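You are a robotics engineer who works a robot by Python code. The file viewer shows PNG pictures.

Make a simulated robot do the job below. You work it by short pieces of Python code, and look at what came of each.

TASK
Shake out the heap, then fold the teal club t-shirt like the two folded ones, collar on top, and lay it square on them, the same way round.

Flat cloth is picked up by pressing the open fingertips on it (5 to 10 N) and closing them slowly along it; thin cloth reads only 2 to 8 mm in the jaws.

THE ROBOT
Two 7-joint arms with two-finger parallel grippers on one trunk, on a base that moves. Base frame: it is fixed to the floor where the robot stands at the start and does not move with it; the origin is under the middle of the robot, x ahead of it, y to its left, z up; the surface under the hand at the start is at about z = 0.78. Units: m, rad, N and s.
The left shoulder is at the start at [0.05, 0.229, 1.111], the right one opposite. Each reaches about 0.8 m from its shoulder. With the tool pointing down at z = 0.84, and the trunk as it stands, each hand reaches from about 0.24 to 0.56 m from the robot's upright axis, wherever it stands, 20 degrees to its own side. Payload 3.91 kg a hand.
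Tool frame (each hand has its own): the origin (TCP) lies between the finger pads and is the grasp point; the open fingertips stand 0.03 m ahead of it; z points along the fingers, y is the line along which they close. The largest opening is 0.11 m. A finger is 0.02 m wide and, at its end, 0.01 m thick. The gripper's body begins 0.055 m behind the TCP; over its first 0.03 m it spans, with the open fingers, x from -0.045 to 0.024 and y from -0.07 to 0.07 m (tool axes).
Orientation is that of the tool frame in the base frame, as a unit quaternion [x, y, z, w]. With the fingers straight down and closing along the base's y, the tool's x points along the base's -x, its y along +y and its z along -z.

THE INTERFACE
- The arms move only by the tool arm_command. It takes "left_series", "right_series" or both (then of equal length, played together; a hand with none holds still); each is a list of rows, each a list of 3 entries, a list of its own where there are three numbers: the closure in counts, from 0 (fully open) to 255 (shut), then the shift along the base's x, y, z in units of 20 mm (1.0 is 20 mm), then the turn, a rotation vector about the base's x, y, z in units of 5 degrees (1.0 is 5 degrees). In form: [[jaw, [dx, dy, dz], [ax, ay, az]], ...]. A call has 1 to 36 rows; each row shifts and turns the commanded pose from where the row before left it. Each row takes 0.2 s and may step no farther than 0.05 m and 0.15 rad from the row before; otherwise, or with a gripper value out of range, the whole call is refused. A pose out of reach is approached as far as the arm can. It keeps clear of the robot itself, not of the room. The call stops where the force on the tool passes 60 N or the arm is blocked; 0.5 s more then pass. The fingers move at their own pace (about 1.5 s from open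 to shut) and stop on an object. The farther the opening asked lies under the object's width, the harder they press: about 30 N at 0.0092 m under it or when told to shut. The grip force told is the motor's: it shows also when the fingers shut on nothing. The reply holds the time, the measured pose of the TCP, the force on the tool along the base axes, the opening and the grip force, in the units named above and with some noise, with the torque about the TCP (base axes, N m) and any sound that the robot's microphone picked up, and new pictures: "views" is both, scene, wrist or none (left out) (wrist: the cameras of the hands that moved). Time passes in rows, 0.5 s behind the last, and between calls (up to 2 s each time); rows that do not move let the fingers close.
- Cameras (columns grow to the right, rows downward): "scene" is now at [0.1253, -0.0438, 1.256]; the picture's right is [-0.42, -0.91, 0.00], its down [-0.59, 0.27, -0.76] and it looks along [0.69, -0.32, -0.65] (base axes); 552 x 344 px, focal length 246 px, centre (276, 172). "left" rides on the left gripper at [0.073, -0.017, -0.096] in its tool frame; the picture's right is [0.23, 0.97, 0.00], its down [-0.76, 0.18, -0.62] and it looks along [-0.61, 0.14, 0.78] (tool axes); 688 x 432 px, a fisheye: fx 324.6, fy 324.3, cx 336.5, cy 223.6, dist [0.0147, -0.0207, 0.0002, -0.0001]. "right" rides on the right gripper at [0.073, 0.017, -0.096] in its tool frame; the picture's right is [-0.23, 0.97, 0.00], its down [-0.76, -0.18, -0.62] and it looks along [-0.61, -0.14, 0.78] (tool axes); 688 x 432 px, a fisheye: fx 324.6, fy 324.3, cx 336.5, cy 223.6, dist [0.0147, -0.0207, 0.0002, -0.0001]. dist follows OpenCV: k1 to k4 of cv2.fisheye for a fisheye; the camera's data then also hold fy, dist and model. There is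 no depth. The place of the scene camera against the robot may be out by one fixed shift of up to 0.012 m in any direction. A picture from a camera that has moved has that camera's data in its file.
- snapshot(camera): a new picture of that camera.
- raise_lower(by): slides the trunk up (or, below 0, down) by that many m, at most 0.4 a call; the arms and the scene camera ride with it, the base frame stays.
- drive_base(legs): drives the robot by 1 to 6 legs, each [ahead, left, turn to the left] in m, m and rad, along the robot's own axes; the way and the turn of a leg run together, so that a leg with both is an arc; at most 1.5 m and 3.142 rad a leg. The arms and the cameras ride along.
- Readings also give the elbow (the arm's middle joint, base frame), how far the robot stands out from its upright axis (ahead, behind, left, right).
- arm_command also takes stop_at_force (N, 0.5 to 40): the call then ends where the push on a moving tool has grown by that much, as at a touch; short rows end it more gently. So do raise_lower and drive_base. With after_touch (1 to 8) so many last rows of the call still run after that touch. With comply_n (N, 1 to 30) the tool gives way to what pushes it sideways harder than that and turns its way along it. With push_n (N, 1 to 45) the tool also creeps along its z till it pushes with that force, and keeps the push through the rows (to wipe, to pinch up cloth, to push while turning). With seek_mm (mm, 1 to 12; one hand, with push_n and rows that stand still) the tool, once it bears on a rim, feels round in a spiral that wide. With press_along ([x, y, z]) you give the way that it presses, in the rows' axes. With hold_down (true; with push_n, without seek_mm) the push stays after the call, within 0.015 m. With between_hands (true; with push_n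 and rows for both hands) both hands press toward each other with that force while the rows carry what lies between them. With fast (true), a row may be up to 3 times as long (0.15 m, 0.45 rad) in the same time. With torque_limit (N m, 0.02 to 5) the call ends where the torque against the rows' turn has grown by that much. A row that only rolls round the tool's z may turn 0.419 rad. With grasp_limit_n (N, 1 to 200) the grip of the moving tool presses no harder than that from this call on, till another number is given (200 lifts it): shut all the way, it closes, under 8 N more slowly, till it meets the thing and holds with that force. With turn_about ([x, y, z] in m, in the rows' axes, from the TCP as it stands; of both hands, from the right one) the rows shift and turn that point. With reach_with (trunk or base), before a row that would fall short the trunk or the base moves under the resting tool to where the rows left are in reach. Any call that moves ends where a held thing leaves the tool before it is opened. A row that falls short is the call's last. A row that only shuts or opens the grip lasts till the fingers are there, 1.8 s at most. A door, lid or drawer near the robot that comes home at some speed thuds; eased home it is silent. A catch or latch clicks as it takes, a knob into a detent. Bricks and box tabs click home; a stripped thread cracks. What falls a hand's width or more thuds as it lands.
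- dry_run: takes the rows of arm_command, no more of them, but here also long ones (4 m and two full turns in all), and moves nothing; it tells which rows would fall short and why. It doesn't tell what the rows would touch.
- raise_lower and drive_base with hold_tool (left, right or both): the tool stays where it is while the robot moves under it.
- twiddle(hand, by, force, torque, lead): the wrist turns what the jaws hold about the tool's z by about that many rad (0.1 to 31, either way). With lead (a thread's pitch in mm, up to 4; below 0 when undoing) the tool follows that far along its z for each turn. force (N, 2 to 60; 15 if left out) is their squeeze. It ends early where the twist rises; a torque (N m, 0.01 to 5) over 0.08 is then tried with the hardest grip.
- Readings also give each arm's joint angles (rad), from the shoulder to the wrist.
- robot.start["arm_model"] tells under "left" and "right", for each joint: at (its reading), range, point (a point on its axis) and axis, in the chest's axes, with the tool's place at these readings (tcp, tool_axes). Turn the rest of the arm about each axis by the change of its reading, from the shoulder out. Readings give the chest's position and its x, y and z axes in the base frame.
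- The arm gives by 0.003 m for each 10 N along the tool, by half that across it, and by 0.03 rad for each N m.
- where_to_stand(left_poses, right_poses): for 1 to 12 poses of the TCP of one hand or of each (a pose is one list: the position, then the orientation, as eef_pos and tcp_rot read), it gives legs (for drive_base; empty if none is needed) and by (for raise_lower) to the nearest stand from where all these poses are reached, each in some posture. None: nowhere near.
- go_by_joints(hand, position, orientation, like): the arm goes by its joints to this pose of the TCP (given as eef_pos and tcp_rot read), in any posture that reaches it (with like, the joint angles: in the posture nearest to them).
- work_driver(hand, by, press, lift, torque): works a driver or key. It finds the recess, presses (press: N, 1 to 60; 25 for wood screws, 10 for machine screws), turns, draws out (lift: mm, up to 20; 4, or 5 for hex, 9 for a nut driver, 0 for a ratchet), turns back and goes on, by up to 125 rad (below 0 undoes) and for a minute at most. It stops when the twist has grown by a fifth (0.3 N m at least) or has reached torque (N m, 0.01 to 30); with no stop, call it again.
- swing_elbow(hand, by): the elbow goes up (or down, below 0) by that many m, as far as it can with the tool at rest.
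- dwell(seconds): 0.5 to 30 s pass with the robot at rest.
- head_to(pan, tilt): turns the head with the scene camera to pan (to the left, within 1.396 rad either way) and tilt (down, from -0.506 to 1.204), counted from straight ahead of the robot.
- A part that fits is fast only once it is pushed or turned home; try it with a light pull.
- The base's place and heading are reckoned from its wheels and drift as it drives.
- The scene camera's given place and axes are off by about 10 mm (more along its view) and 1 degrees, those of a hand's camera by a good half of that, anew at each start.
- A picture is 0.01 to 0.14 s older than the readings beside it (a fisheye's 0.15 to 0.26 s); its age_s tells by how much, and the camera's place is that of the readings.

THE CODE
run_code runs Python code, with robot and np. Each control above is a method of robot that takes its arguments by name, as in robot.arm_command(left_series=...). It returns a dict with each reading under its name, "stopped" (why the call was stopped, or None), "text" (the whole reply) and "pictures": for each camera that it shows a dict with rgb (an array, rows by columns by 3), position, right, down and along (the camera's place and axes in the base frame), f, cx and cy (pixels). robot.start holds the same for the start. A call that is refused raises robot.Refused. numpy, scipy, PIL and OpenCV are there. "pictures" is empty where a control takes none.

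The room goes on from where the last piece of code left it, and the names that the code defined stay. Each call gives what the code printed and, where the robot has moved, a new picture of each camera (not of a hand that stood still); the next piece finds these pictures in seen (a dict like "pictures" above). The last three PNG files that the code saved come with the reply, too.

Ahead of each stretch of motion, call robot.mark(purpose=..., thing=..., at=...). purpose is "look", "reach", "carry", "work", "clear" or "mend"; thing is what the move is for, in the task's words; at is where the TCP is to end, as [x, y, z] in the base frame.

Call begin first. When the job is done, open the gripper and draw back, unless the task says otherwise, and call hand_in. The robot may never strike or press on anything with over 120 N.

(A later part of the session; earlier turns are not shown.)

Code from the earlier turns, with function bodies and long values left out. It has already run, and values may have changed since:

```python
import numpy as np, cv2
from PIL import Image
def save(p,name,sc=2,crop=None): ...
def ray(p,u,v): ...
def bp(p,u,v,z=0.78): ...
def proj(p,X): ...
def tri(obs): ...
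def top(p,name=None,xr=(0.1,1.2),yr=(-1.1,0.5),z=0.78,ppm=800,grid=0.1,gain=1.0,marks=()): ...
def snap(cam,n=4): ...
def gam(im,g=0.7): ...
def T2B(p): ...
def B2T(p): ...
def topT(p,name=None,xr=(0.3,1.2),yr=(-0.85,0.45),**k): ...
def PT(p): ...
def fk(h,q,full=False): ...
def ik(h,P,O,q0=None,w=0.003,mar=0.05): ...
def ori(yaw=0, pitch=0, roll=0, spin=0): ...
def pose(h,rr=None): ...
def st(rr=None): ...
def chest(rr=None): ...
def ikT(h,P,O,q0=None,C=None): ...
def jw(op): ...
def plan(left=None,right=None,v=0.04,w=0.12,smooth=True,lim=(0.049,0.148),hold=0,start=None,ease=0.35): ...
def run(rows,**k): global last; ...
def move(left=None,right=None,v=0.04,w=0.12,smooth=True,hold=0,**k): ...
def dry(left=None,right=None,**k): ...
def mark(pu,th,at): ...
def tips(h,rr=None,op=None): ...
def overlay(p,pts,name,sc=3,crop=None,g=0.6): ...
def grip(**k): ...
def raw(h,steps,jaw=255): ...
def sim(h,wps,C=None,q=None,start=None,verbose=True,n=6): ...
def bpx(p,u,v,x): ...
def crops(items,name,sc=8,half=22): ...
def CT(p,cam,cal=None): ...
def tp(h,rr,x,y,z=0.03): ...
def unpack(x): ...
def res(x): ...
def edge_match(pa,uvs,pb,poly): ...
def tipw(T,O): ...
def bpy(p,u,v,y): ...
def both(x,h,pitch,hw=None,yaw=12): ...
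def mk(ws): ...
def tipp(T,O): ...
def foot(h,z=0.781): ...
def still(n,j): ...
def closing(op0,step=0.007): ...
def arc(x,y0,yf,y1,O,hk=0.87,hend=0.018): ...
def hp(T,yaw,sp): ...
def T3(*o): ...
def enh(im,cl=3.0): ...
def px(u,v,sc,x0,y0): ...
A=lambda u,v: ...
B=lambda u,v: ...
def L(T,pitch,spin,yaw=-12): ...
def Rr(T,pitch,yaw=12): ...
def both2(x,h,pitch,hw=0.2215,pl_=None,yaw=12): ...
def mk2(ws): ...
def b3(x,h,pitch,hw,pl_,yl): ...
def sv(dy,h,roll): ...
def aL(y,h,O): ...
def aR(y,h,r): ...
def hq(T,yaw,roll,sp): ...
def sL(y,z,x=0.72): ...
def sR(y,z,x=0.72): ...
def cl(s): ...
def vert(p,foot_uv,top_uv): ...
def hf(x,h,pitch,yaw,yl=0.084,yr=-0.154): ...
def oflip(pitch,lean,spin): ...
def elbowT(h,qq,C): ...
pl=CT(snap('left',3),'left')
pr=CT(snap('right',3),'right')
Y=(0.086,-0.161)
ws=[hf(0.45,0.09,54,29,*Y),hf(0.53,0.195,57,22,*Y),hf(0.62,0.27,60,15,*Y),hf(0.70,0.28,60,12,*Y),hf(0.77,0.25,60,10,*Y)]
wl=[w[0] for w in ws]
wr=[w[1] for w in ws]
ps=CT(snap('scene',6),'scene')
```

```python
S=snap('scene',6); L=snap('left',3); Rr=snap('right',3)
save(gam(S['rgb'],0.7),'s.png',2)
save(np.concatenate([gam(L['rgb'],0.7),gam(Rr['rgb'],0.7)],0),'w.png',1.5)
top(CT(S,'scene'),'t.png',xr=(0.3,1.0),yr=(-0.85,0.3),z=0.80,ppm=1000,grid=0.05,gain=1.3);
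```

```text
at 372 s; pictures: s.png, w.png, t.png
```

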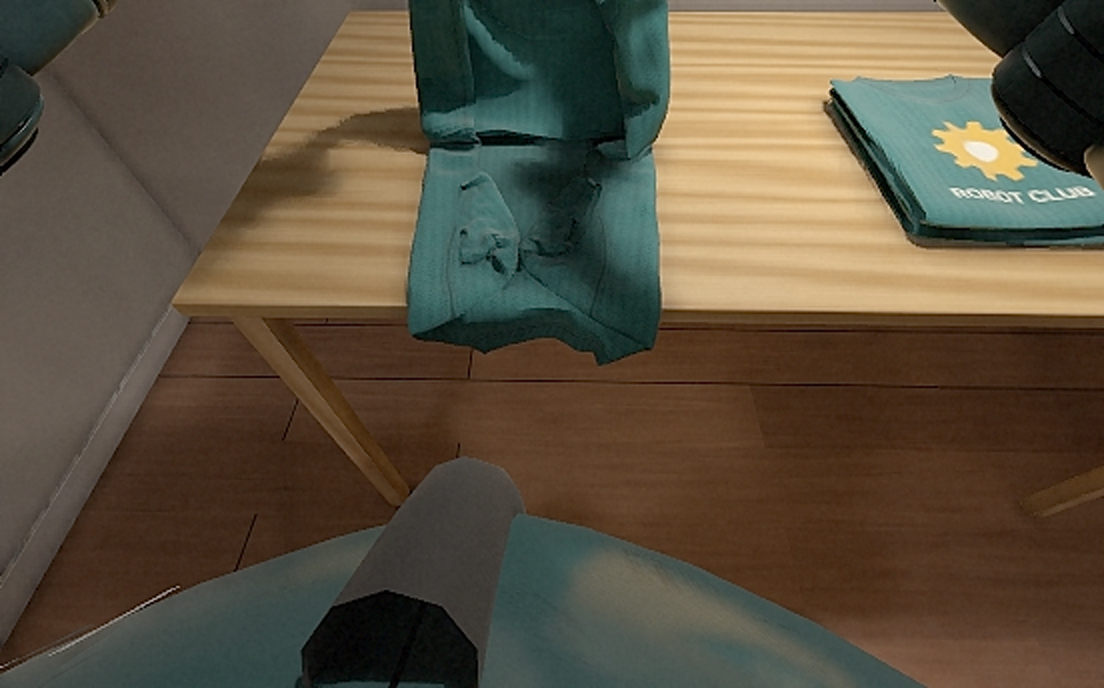

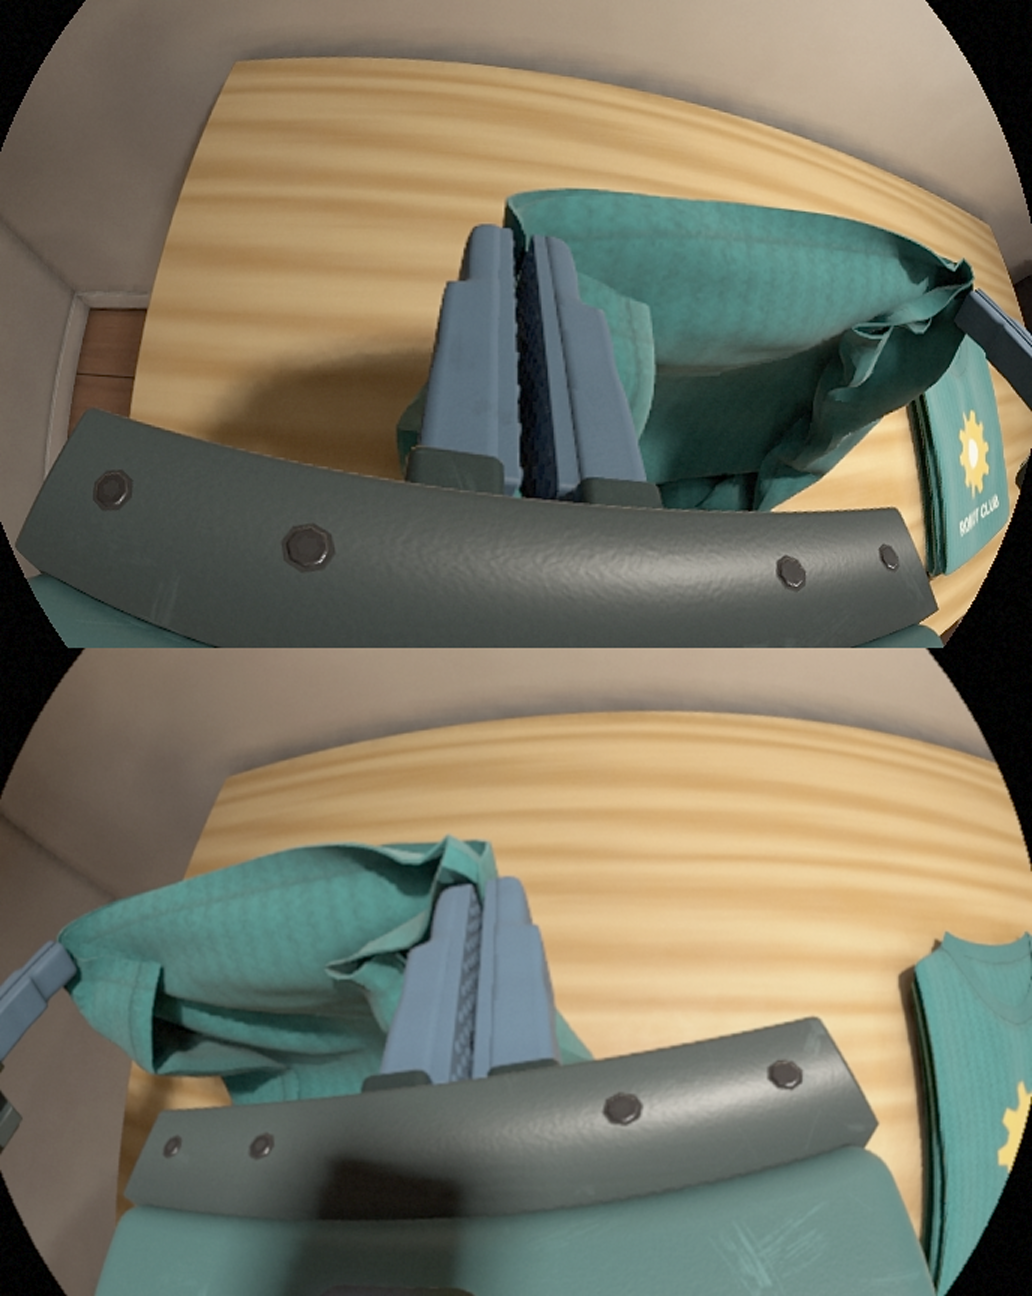

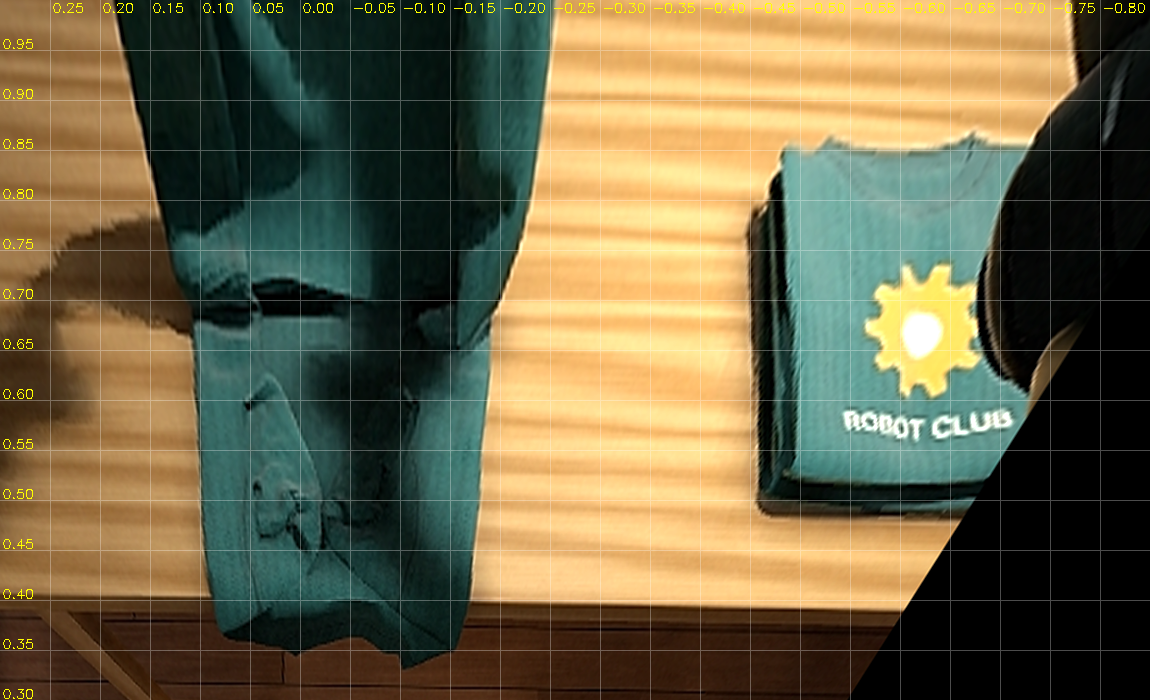

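```python
Y=(0.086,-0.161)
a,b=hf(0.775,0.295,62,10,*Y)
sim('left',[a]);sim('right',[b])
mark('mend','teal club t-shirt',a[0])
move(left=[a],right=[b],v=0.015);st()
S=snap('scene',4)
save(gam(S['rgb'],0.7),'s.png',3,crop=(150,0,400,200))
top(CT(S,'scene'),'t.png',xr=(0.3,1.0),yr=(-0.4,0.3),z=0.785,ppm=1000,grid=0.05,gain=1.5);
```

```text
left [0.75 0.09 1.09] [ 1.66  0.23 -1.25  0.73 -2.13  0.84  0.39] err 0.0 0.0
right [ 0.75 -0.17  1.09] [ 1.68  0.2  -1.28  0.72 -2.15  0.84  0.44] err 0.0 0.0
t 373.1 stopped None chest [-0.034 -0.049  1.059]
left [0.7494 0.0918 1.0896] z [ 0.87 -0.15 -0.47] y [-0.17 -0.99 -0.  ] F [-0.7  0.  -0.6] open 0.0037 grip 7.5 q [ 1.67  0.23 -1.25  0.72 -2.13  0.84  0.39] elb [0.32 0.23 1.1 ]
right [ 0.7488 -0.1659  1.0884] z [ 0.87  0.16 -0.47] y [ 0.18 -0.98 -0.  ] F [-0.5  0.7 -0.6] open 0.0026 grip 29.9 q [ 1.67  0.2  -1.28  0.72 -2.14  0.84  0.44] elb [ 0.32 -0.32  1.1 ]
at 374 s; pictures: scene, right, left, s.png, t.png
```

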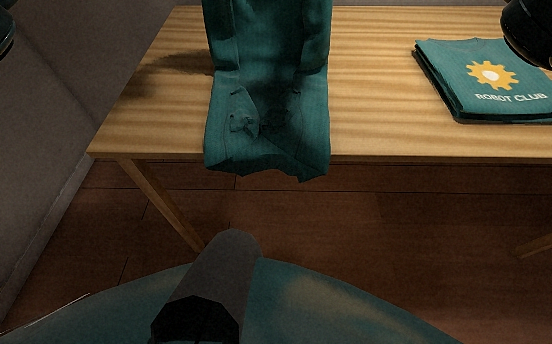

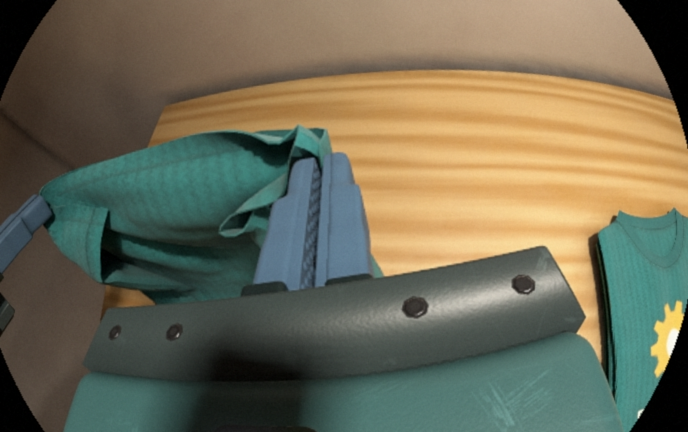

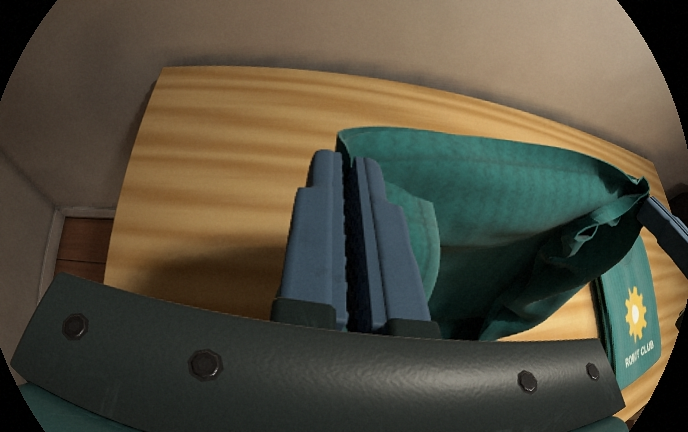

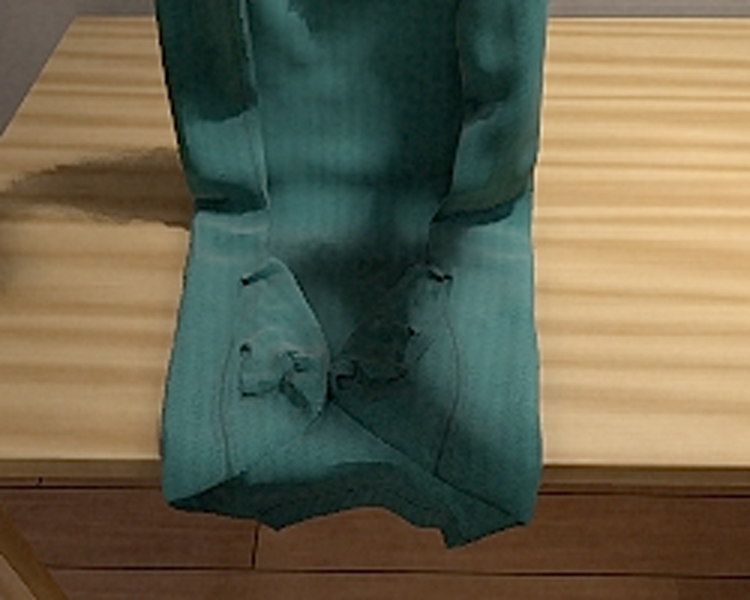

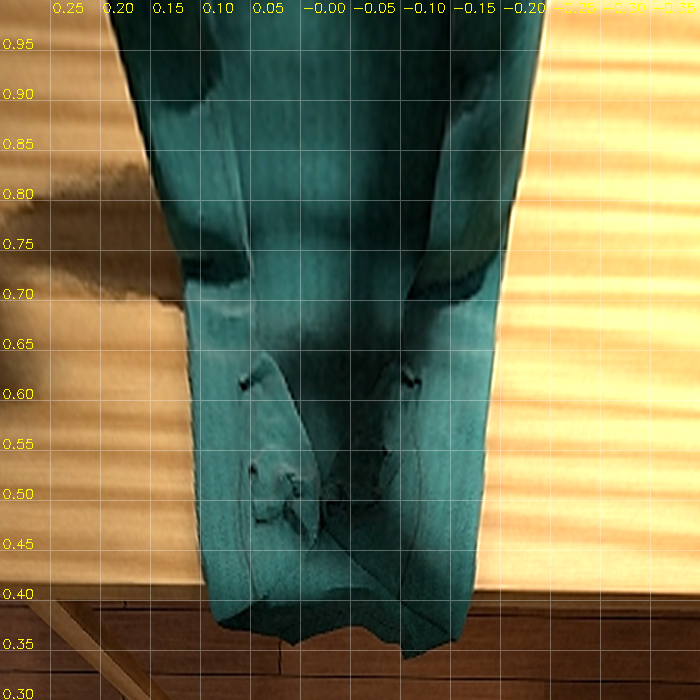

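```python
W=[hf(0.73,0.275,60,11,*Y),hf(0.66,0.255,60,13,*Y),hf(0.575,0.195,58,20,*Y),hf(0.50,0.11,58,27,*Y),hf(0.455,0.055,58,30,*Y)]
sim('left',[w[0] for w in W]);sim('right',[w[1] for w in W])
mark('work','teal club t-shirt',W[-1][0][0])
move(left=[w[0] for w in W],right=[w[1] for w in W],v=0.022);st()
S=snap('scene',4)
save(gam(S['rgb'],0.7),'s.png',3,crop=(130,0,420,220))
top(CT(S,'scene'),'t.png',xr=(0.3,1.0),yr=(-0.4,0.3),z=0.80,ppm=1000,grid=0.05,gain=1.5);
```

```text
left [0.7  0.09 1.07] [ 1.62  0.4  -1.27  1.09 -2.2   0.95  0.58] err 0.0 0.0
left [0.63 0.09 1.05] [ 1.56  0.6  -1.27  1.52 -2.28  1.04  0.77] err 0.0 0.0
left [0.55 0.09 0.99] [ 1.43  0.82 -1.29  1.9  -2.31  1.01  0.85] err 0.0 0.0
left [0.48 0.1  0.91] [ 1.22  1.01 -1.35  2.16 -2.52  0.86  0.93] err 0.0 0.0
left [0.43 0.1  0.85] [ 1.04  1.08 -1.39  2.25 -2.75  0.77  1.01] err 0.0 0.0
right [ 0.7  -0.17  1.07] [ 1.63  0.38 -1.3   1.09 -2.22  0.95  0.63] err 0.0 0.0
right [ 0.63 -0.17  1.05] [ 1.58  0.57 -1.31  1.51 -2.3   1.05  0.82] err 0.0 0.0
right [ 0.55 -0.17  0.99] [ 1.46  0.78 -1.33  1.9  -2.34  1.04  0.91] err 0.0 0.0
right [ 0.48 -0.17  0.91] [ 1.25  0.95 -1.39  2.16 -2.57  0.91  1.  ] err 0.0 0.0
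right [ 0.43 -0.17  0.85] [ 1.08  1.02 -1.44  2.26 -2.8   0.83  1.08] err 0.0 0.0
t 377.8 stopped None chest [-0.034 -0.049  1.06 ]
left [0.4327 0.0982 0.8508] z [ 0.73 -0.43 -0.53] y [-0.5  -0.87  0.  ] F [-0.6 -0.3  0. ] open 0.0037 grip 7.1 q [ 1.02  1.08 -1.36  2.25 -2.74  0.77  1.  ] elb [0.15 0.44 0.98]
right [ 0.4325 -0.1739  0.8508] z [ 0.74  0.42 -0.53] y [ 0.5  -0.87  0.  ] F [ 0.   0.2 -0.3] open 0.0026 grip 29.9 q [ 1.08  1.02 -1.44  2.26 -2.8   0.84  1.09] elb [ 0.18 -0.53  0.98]
at 378 s; pictures: scene, right, left, s.png, t.png
```

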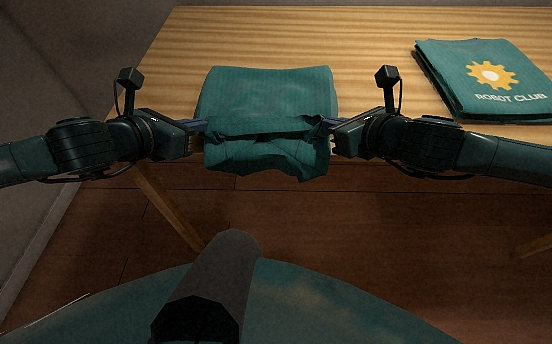

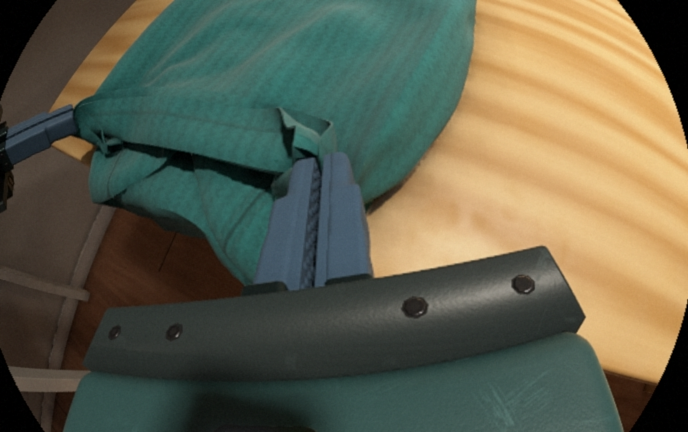

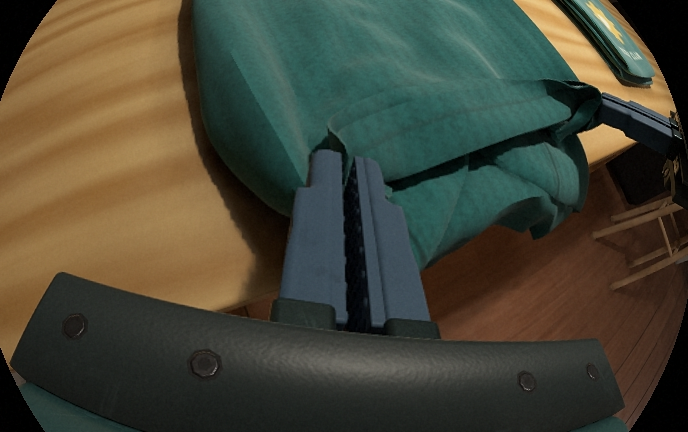

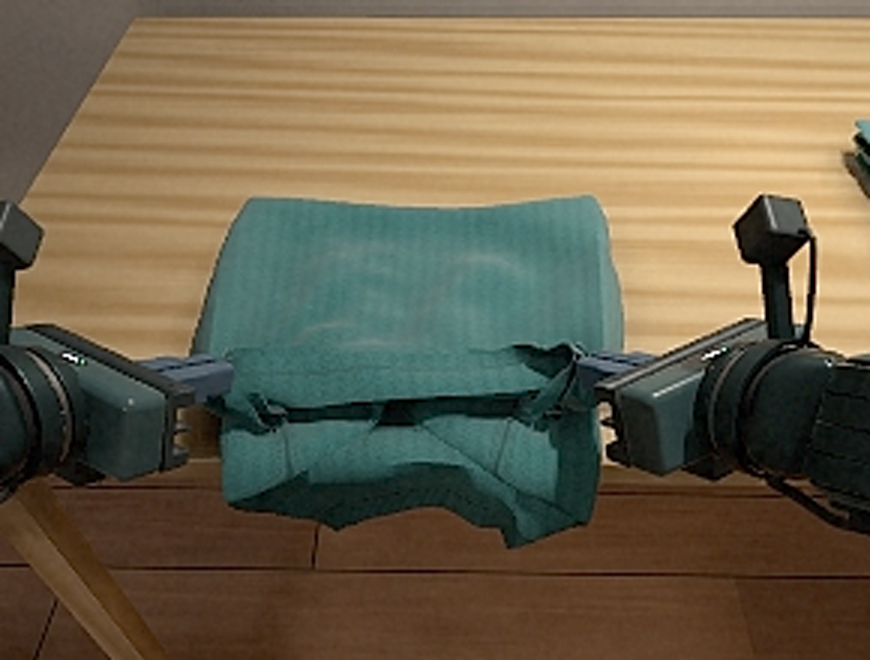

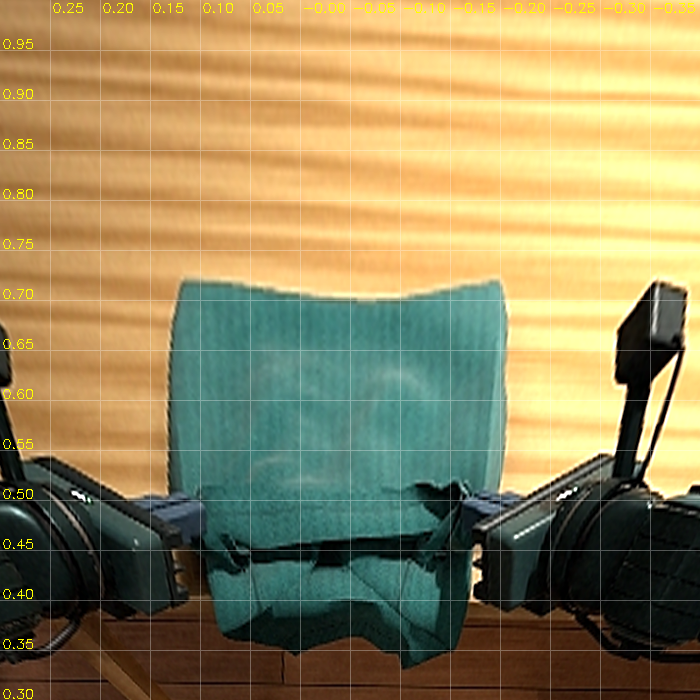

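```python
S=snap('scene',6); L=snap('left',3); Rr=snap('right',3)
cs,cl,cr=CT(S,'scene'),CT(L,'left'),CT(Rr,'right')
print(cs['position'],cl['position'],cr['position'])
ims=[]
for z in (0.79,0.815):
    ims.append(np.concatenate([top(c,None,xr=(0.3,0.78),yr=(-0.28,0.22),z=z,ppm=1000,grid=0.05,gain=1.4) for c in (cl,cs,cr)],1))
Image.fromarray(np.concatenate(ims,0)).save('t.png')
save(np.concatenate([gam(L['rgb'],0.7)[60:300,180:660],gam(Rr['rgb'],0.7)[60:300,20:500]],0),'w.png',2.5)
```

```text
[ 0.08249722 -0.06485517  1.18425657] [0.41214129 0.13165328 0.94584814] [ 0.40519639 -0.2142586   0.96038795]
at 378 s; pictures: t.png, w.png
```

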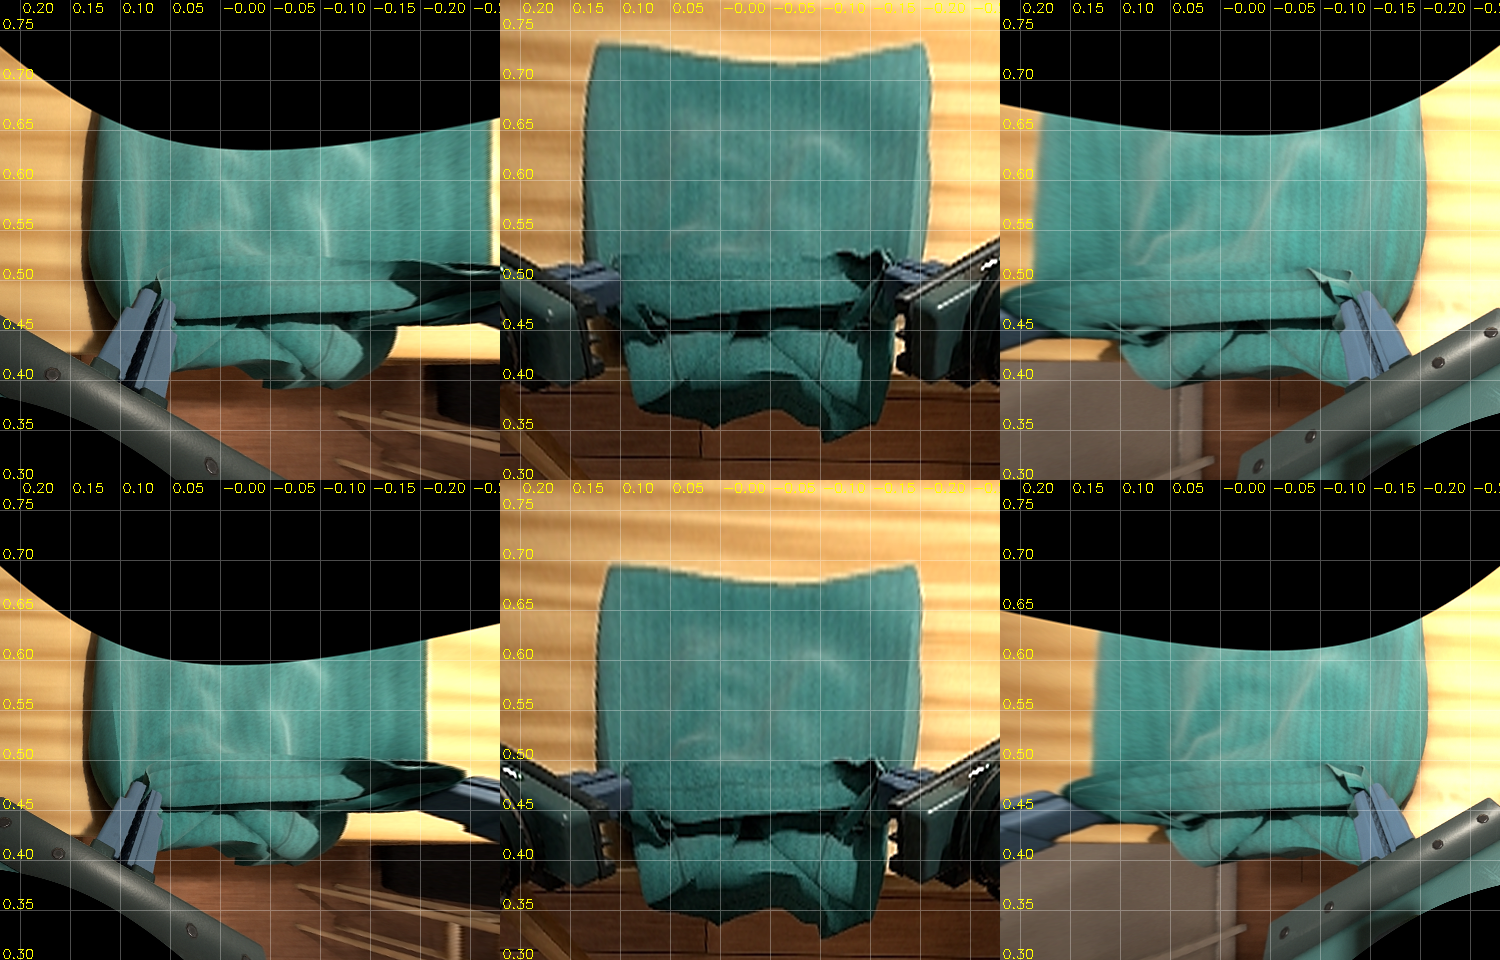

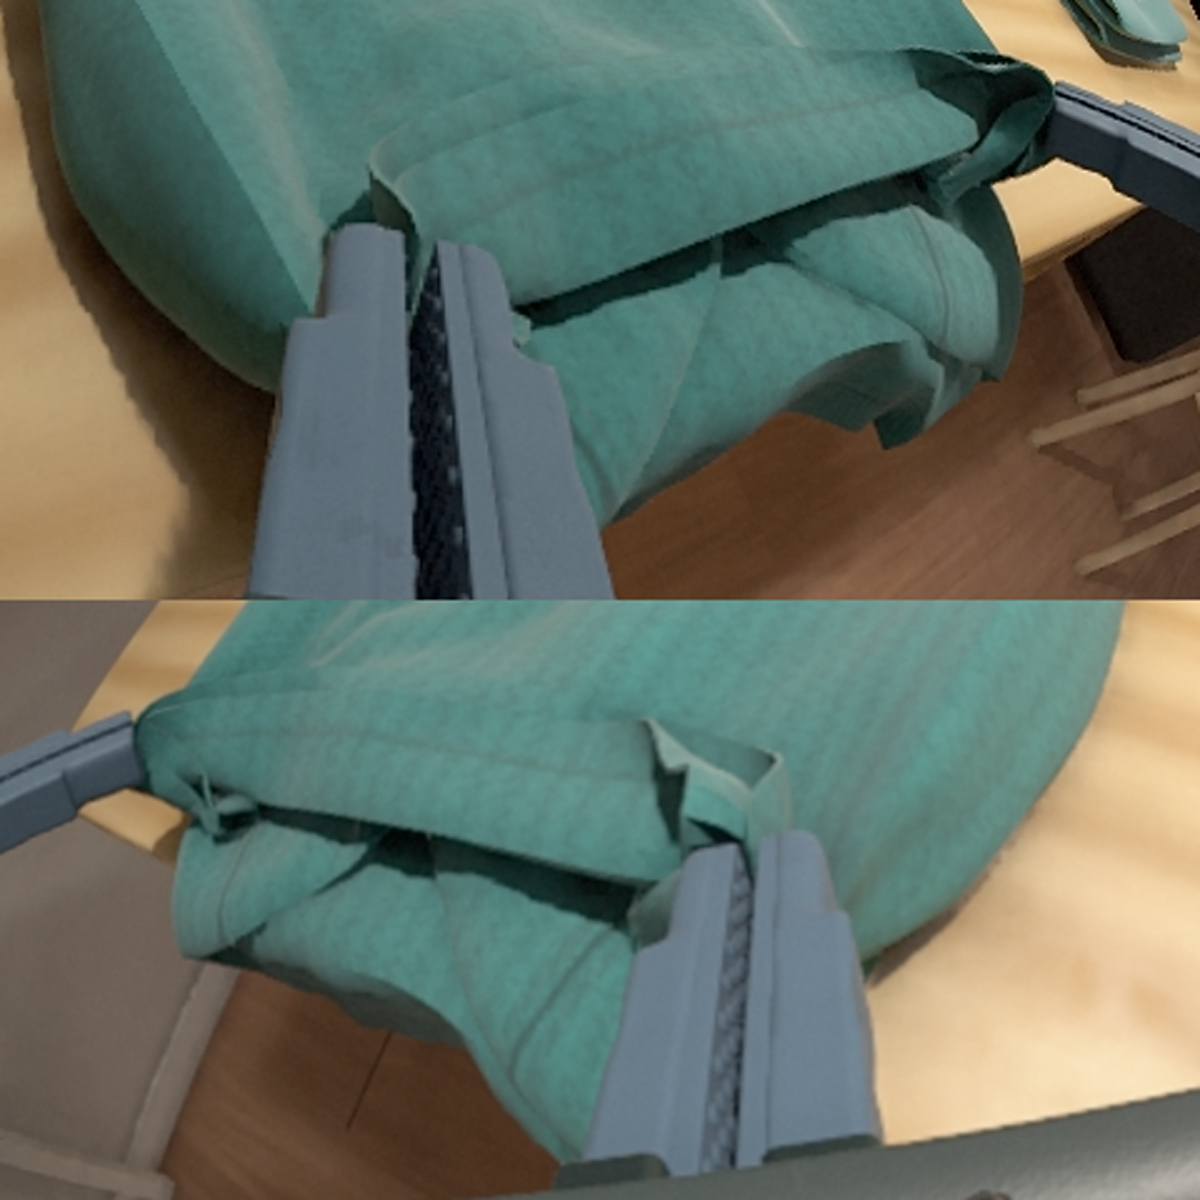

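```python
import linecache,os
print(hf.__code__.co_filename, move.__code__.co_filename)
ks=[k for k in linecache.cache if k.startswith(hf.__code__.co_filename[:4])]
print(len(ks),ks[-5:])
print([f for f in os.listdir('.') if f.endswith('.png')])
```

```text
code137 code8
157 ['code152', 'code153', 'code154', 'code155', 'code156']
['t.png', 'r49.png', 't51.png', 'a.png', 'c.png', 's.png', 's50.png', 'w.png', 't50.png', 's49.png', 'b.png', 't49.png']
at 378 s; pictures: none, as the robot has not moved
```

View /tmp/b.png

```text
The path /tmp/b.png does not exist. Please provide a valid path.
```

```python
W=[hf(0.505,0.12,57,26,*Y),hf(0.56,0.19,55,19,*Y),hf(0.612,0.23,53,11,*Y)]
wl=[w[0] for w in W]; wr=[w[1] for w in W]
sim('left',wl);sim('right',wr)
mark('mend','teal club t-shirt (open the half fold, sides too wide)',hf(1.0,0.015,47,0,*Y)[0][0])
move(left=wl,right=wr,v=0.035)
last=robot.drive_base(legs=[[0.255,0,0]]); st()
S=snap('scene',4); save(gam(S['rgb'],0.7),'s.png',2.5)
```

```text
left [0.48 0.1  0.92] [ 1.23  0.98 -1.31  2.14 -2.47  0.91  0.9 ] err 0.0 0.0
left [0.54 0.09 0.99] [ 1.42  0.82 -1.26  1.94 -2.29  1.1   0.86] err 0.0 0.0
left [0.59 0.09 1.03] [ 1.53  0.65 -1.26  1.68 -2.25  1.22  0.85] err 0.0 0.0
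right [ 0.48 -0.17  0.92] [ 1.29  0.93 -1.38  2.15 -2.52  0.94  0.99] err 0.0 0.0
right [ 0.54 -0.17  0.99] [ 1.47  0.78 -1.33  1.94 -2.31  1.11  0.93] err 0.0 0.0
right [ 0.59 -0.17  1.03] [ 1.57  0.61 -1.31  1.67 -2.25  1.22  0.91] err 0.0 0.0
t 382.1 stopped None chest [ 0.215 -0.046  1.058]
left [0.8385 0.0893 1.0273] z [ 0.78 -0.16 -0.6 ] y [-0.2  -0.98  0.  ] F [-0.6  0.  -0.3] open 0.0037 grip 6.6 q [ 1.56  0.66 -1.28  1.68 -2.23  1.2   0.86] elb [0.52 0.36 1.06]
right [ 0.8368 -0.166   1.0283] z [ 0.79  0.15 -0.6 ] y [ 0.19 -0.98  0.  ] F [-0.   0.4 -0.3] open 0.0024 grip 29.9 q [ 1.59  0.61 -1.33  1.67 -2.24  1.22  0.92] elb [ 0.53 -0.44  1.07]
at 382 s; pictures: scene, right, left, s.png
```

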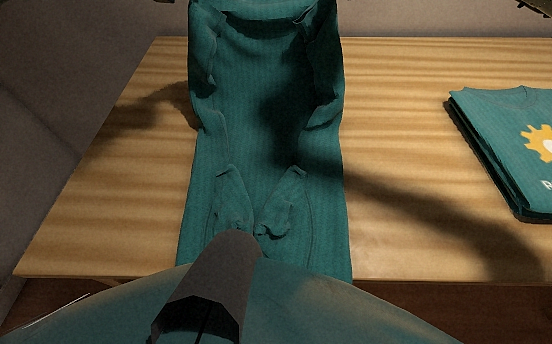

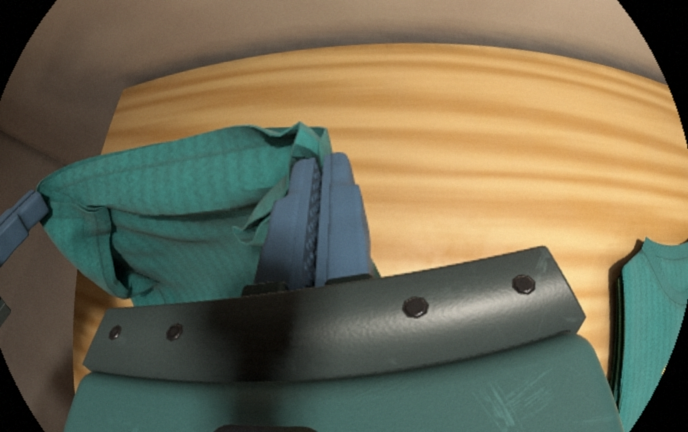

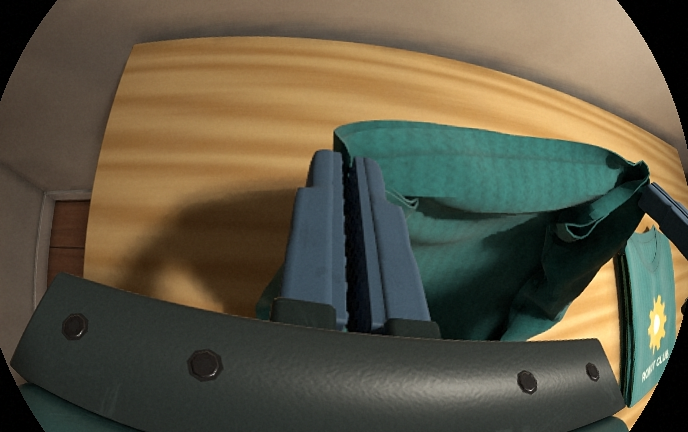

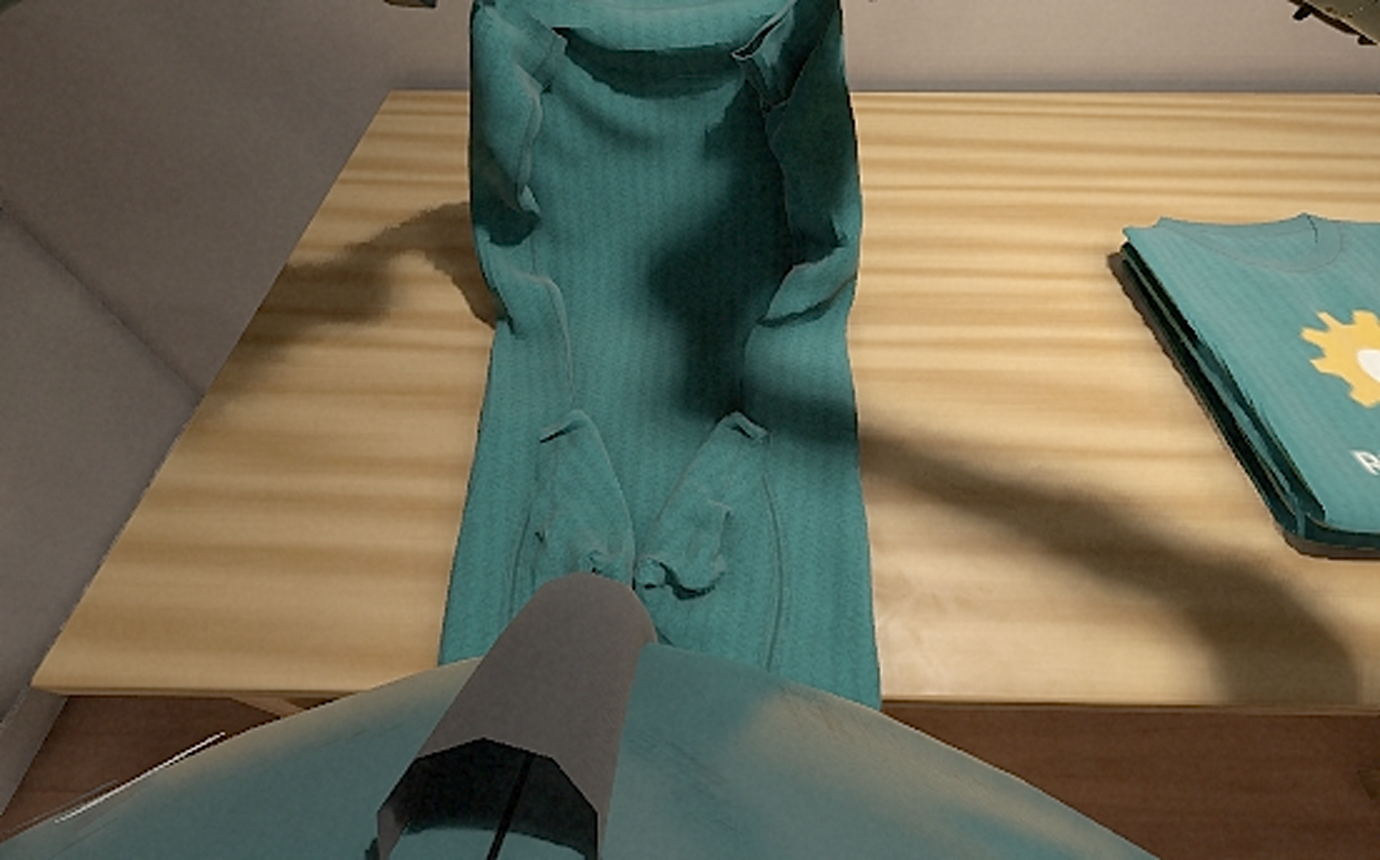

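```python
W=[hf(0.935,0.15,50,6,*Y),hf(0.985,0.07,48,2,*Y),hf(1.004,0.022,47,0,*Y)]
wl=[w[0] for w in W]; wr=[w[1] for w in W]
sim('left',wl);sim('right',wr)
move(left=wl,right=wr,v=0.03,hold=1); st()
S=snap('scene',6); save(gam(S['rgb'],0.7),'s.png',4,crop=(140,20,420,290))
cs=CT(S,'scene'); top(cs,'t.png',xr=(0.4,1.12),yr=(-0.3,0.25),z=0.787,ppm=1400,grid=0.05,gain=1.6);
```

```text
left [0.91 0.09 0.95] [ 1.47  0.47 -1.35  1.31 -2.31  1.06  0.83] err 0.0 0.0
left [0.96 0.09 0.87] [ 1.39  0.27 -1.39  0.9  -2.34  0.89  0.78] err 0.0 0.0
left [0.98 0.09 0.82] [ 1.34  0.12 -1.39  0.59 -2.31  0.76  0.7 ] err 0.0 0.0
right [ 0.91 -0.16  0.95] [ 1.49  0.43 -1.4   1.29 -2.31  1.06  0.87] err 0.0 0.0
right [ 0.96 -0.16  0.87] [ 1.4   0.23 -1.43  0.86 -2.33  0.88  0.81] err 0.0 0.0
right [ 0.98 -0.16  0.82] [ 1.35  0.07 -1.43  0.53 -2.29  0.75  0.71] err 0.0 0.0
t 385.3 stopped None chest [ 0.215 -0.046  1.058]
left [0.9812 0.086  0.8227] z [ 0.73 -0.   -0.68] y [-0. -1. -0.] F [-0.5 -0.1 -0.1] open 0.0037 grip 7.2 q [ 1.33  0.14 -1.38  0.62 -2.34  0.77  0.7 ] elb [0.57 0.21 0.99]
right [ 0.9812 -0.1603  0.8232] z [ 0.73  0.   -0.68] y [ 0. -1. -0.] F [-0.3  0.1  0. ] open 0.0024 grip 29.8 q [ 1.35  0.08 -1.41  0.56 -2.31  0.76  0.72] elb [ 0.57 -0.28  0.99]
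at 385 s; pictures: scene, right, left, s.png, t.png
```

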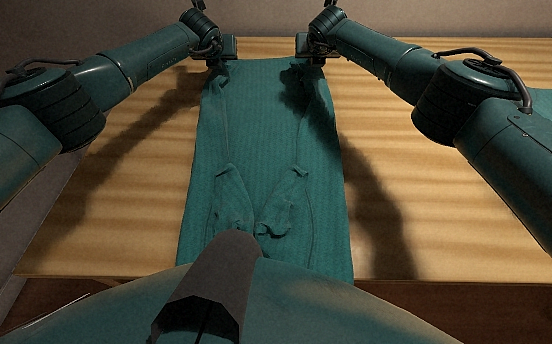

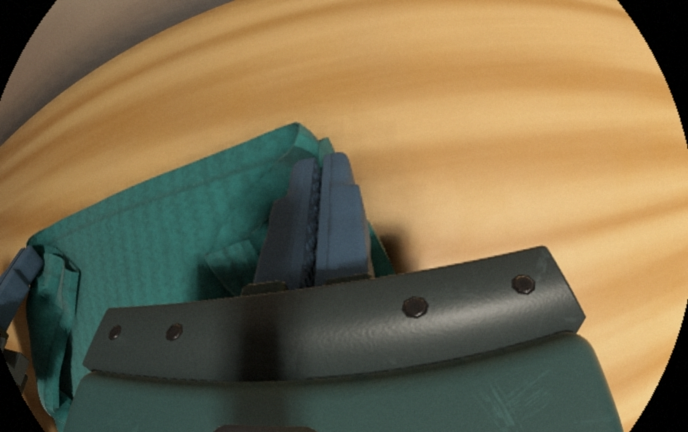

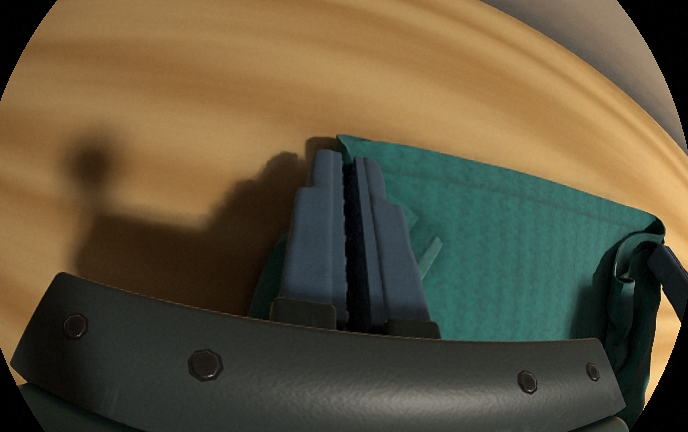

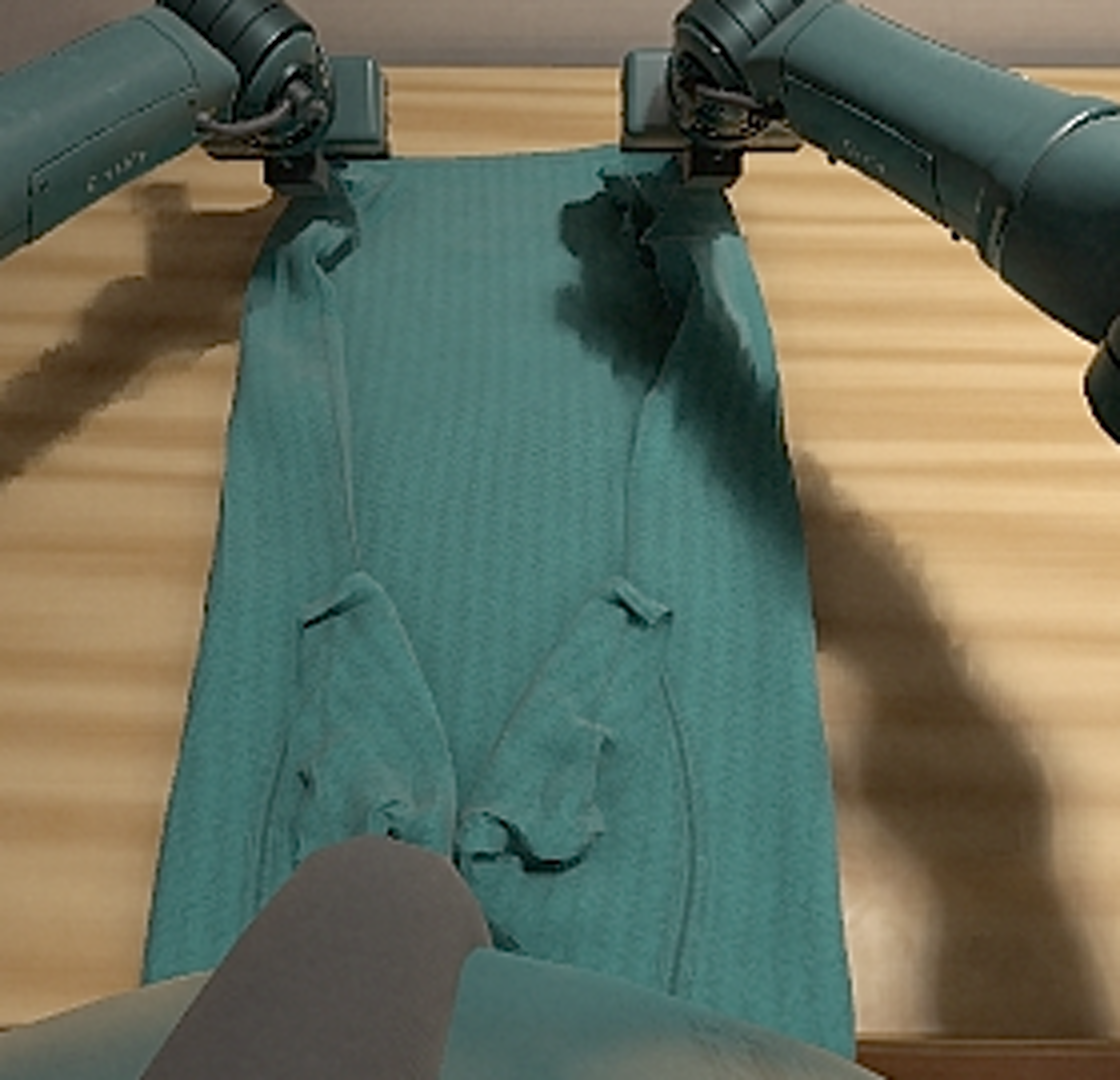

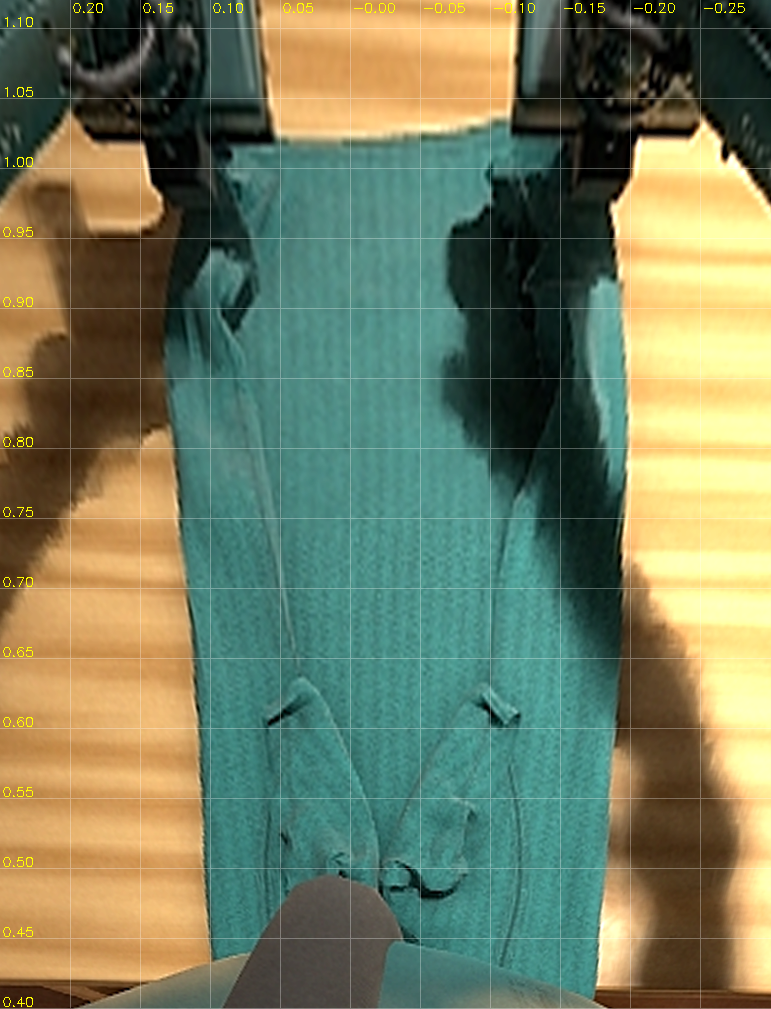

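```python
w1=hf(1.006,0.012,47,0,0.094,-0.168); w2=hf(0.985,0.06,47,0,0.11,-0.18); w3=hf(0.90,0.075,42,0,0.115,-0.185)
mark('clear','teal club t-shirt',w3[0][0])
move(left=[w1[0]],right=[w1[1]],v=0.015)
grip(left=jw(0.024),right=jw(0.024))
move(left=[w2[0],w3[0]],right=[w2[1],w3[1]],v=0.025,hold=1); st()
S=snap('scene',6); L=snap('left',3); Rr=snap('right',3)
cs,cl,cr=CT(S,'scene'),CT(L,'left'),CT(Rr,'right')
a=top(dict(cl,rgb=gam(cl['rgb'],0.6)),None,xr=(0.82,1.08),yr=(-0.06,0.2),z=0.788,ppm=2600,grid=0.05)
b=top(dict(cr,rgb=gam(cr['rgb'],0.6)),None,xr=(0.82,1.08),yr=(-0.26,0.0),z=0.788,ppm=2600,grid=0.05)
Image.fromarray(np.hstack([a,b])).save('a.png')
```

```text
t 388.8 stopped None chest [ 0.216 -0.046  1.058]
left [0.8791 0.1151 0.8769] z [ 0.67 -0.   -0.74] y [-0. -1. -0.] F [-0.3 -0.2 -0.1] open 0.0246 grip 0.1 q [ 1.37  0.55 -1.39  1.4  -2.33  1.14  0.96] elb [0.54 0.33 1.01]
right [ 0.88   -0.1851  0.8776] z [ 0.67 -0.   -0.74] y [-0.01 -1.   -0.  ] F [-0.   0.1  0.1] open 0.0244 grip 0.1 q [ 1.4   0.48 -1.44  1.38 -2.33  1.15  1.01] elb [ 0.54 -0.4   1.01]
at 389 s; pictures: scene, right, left, a.png
```

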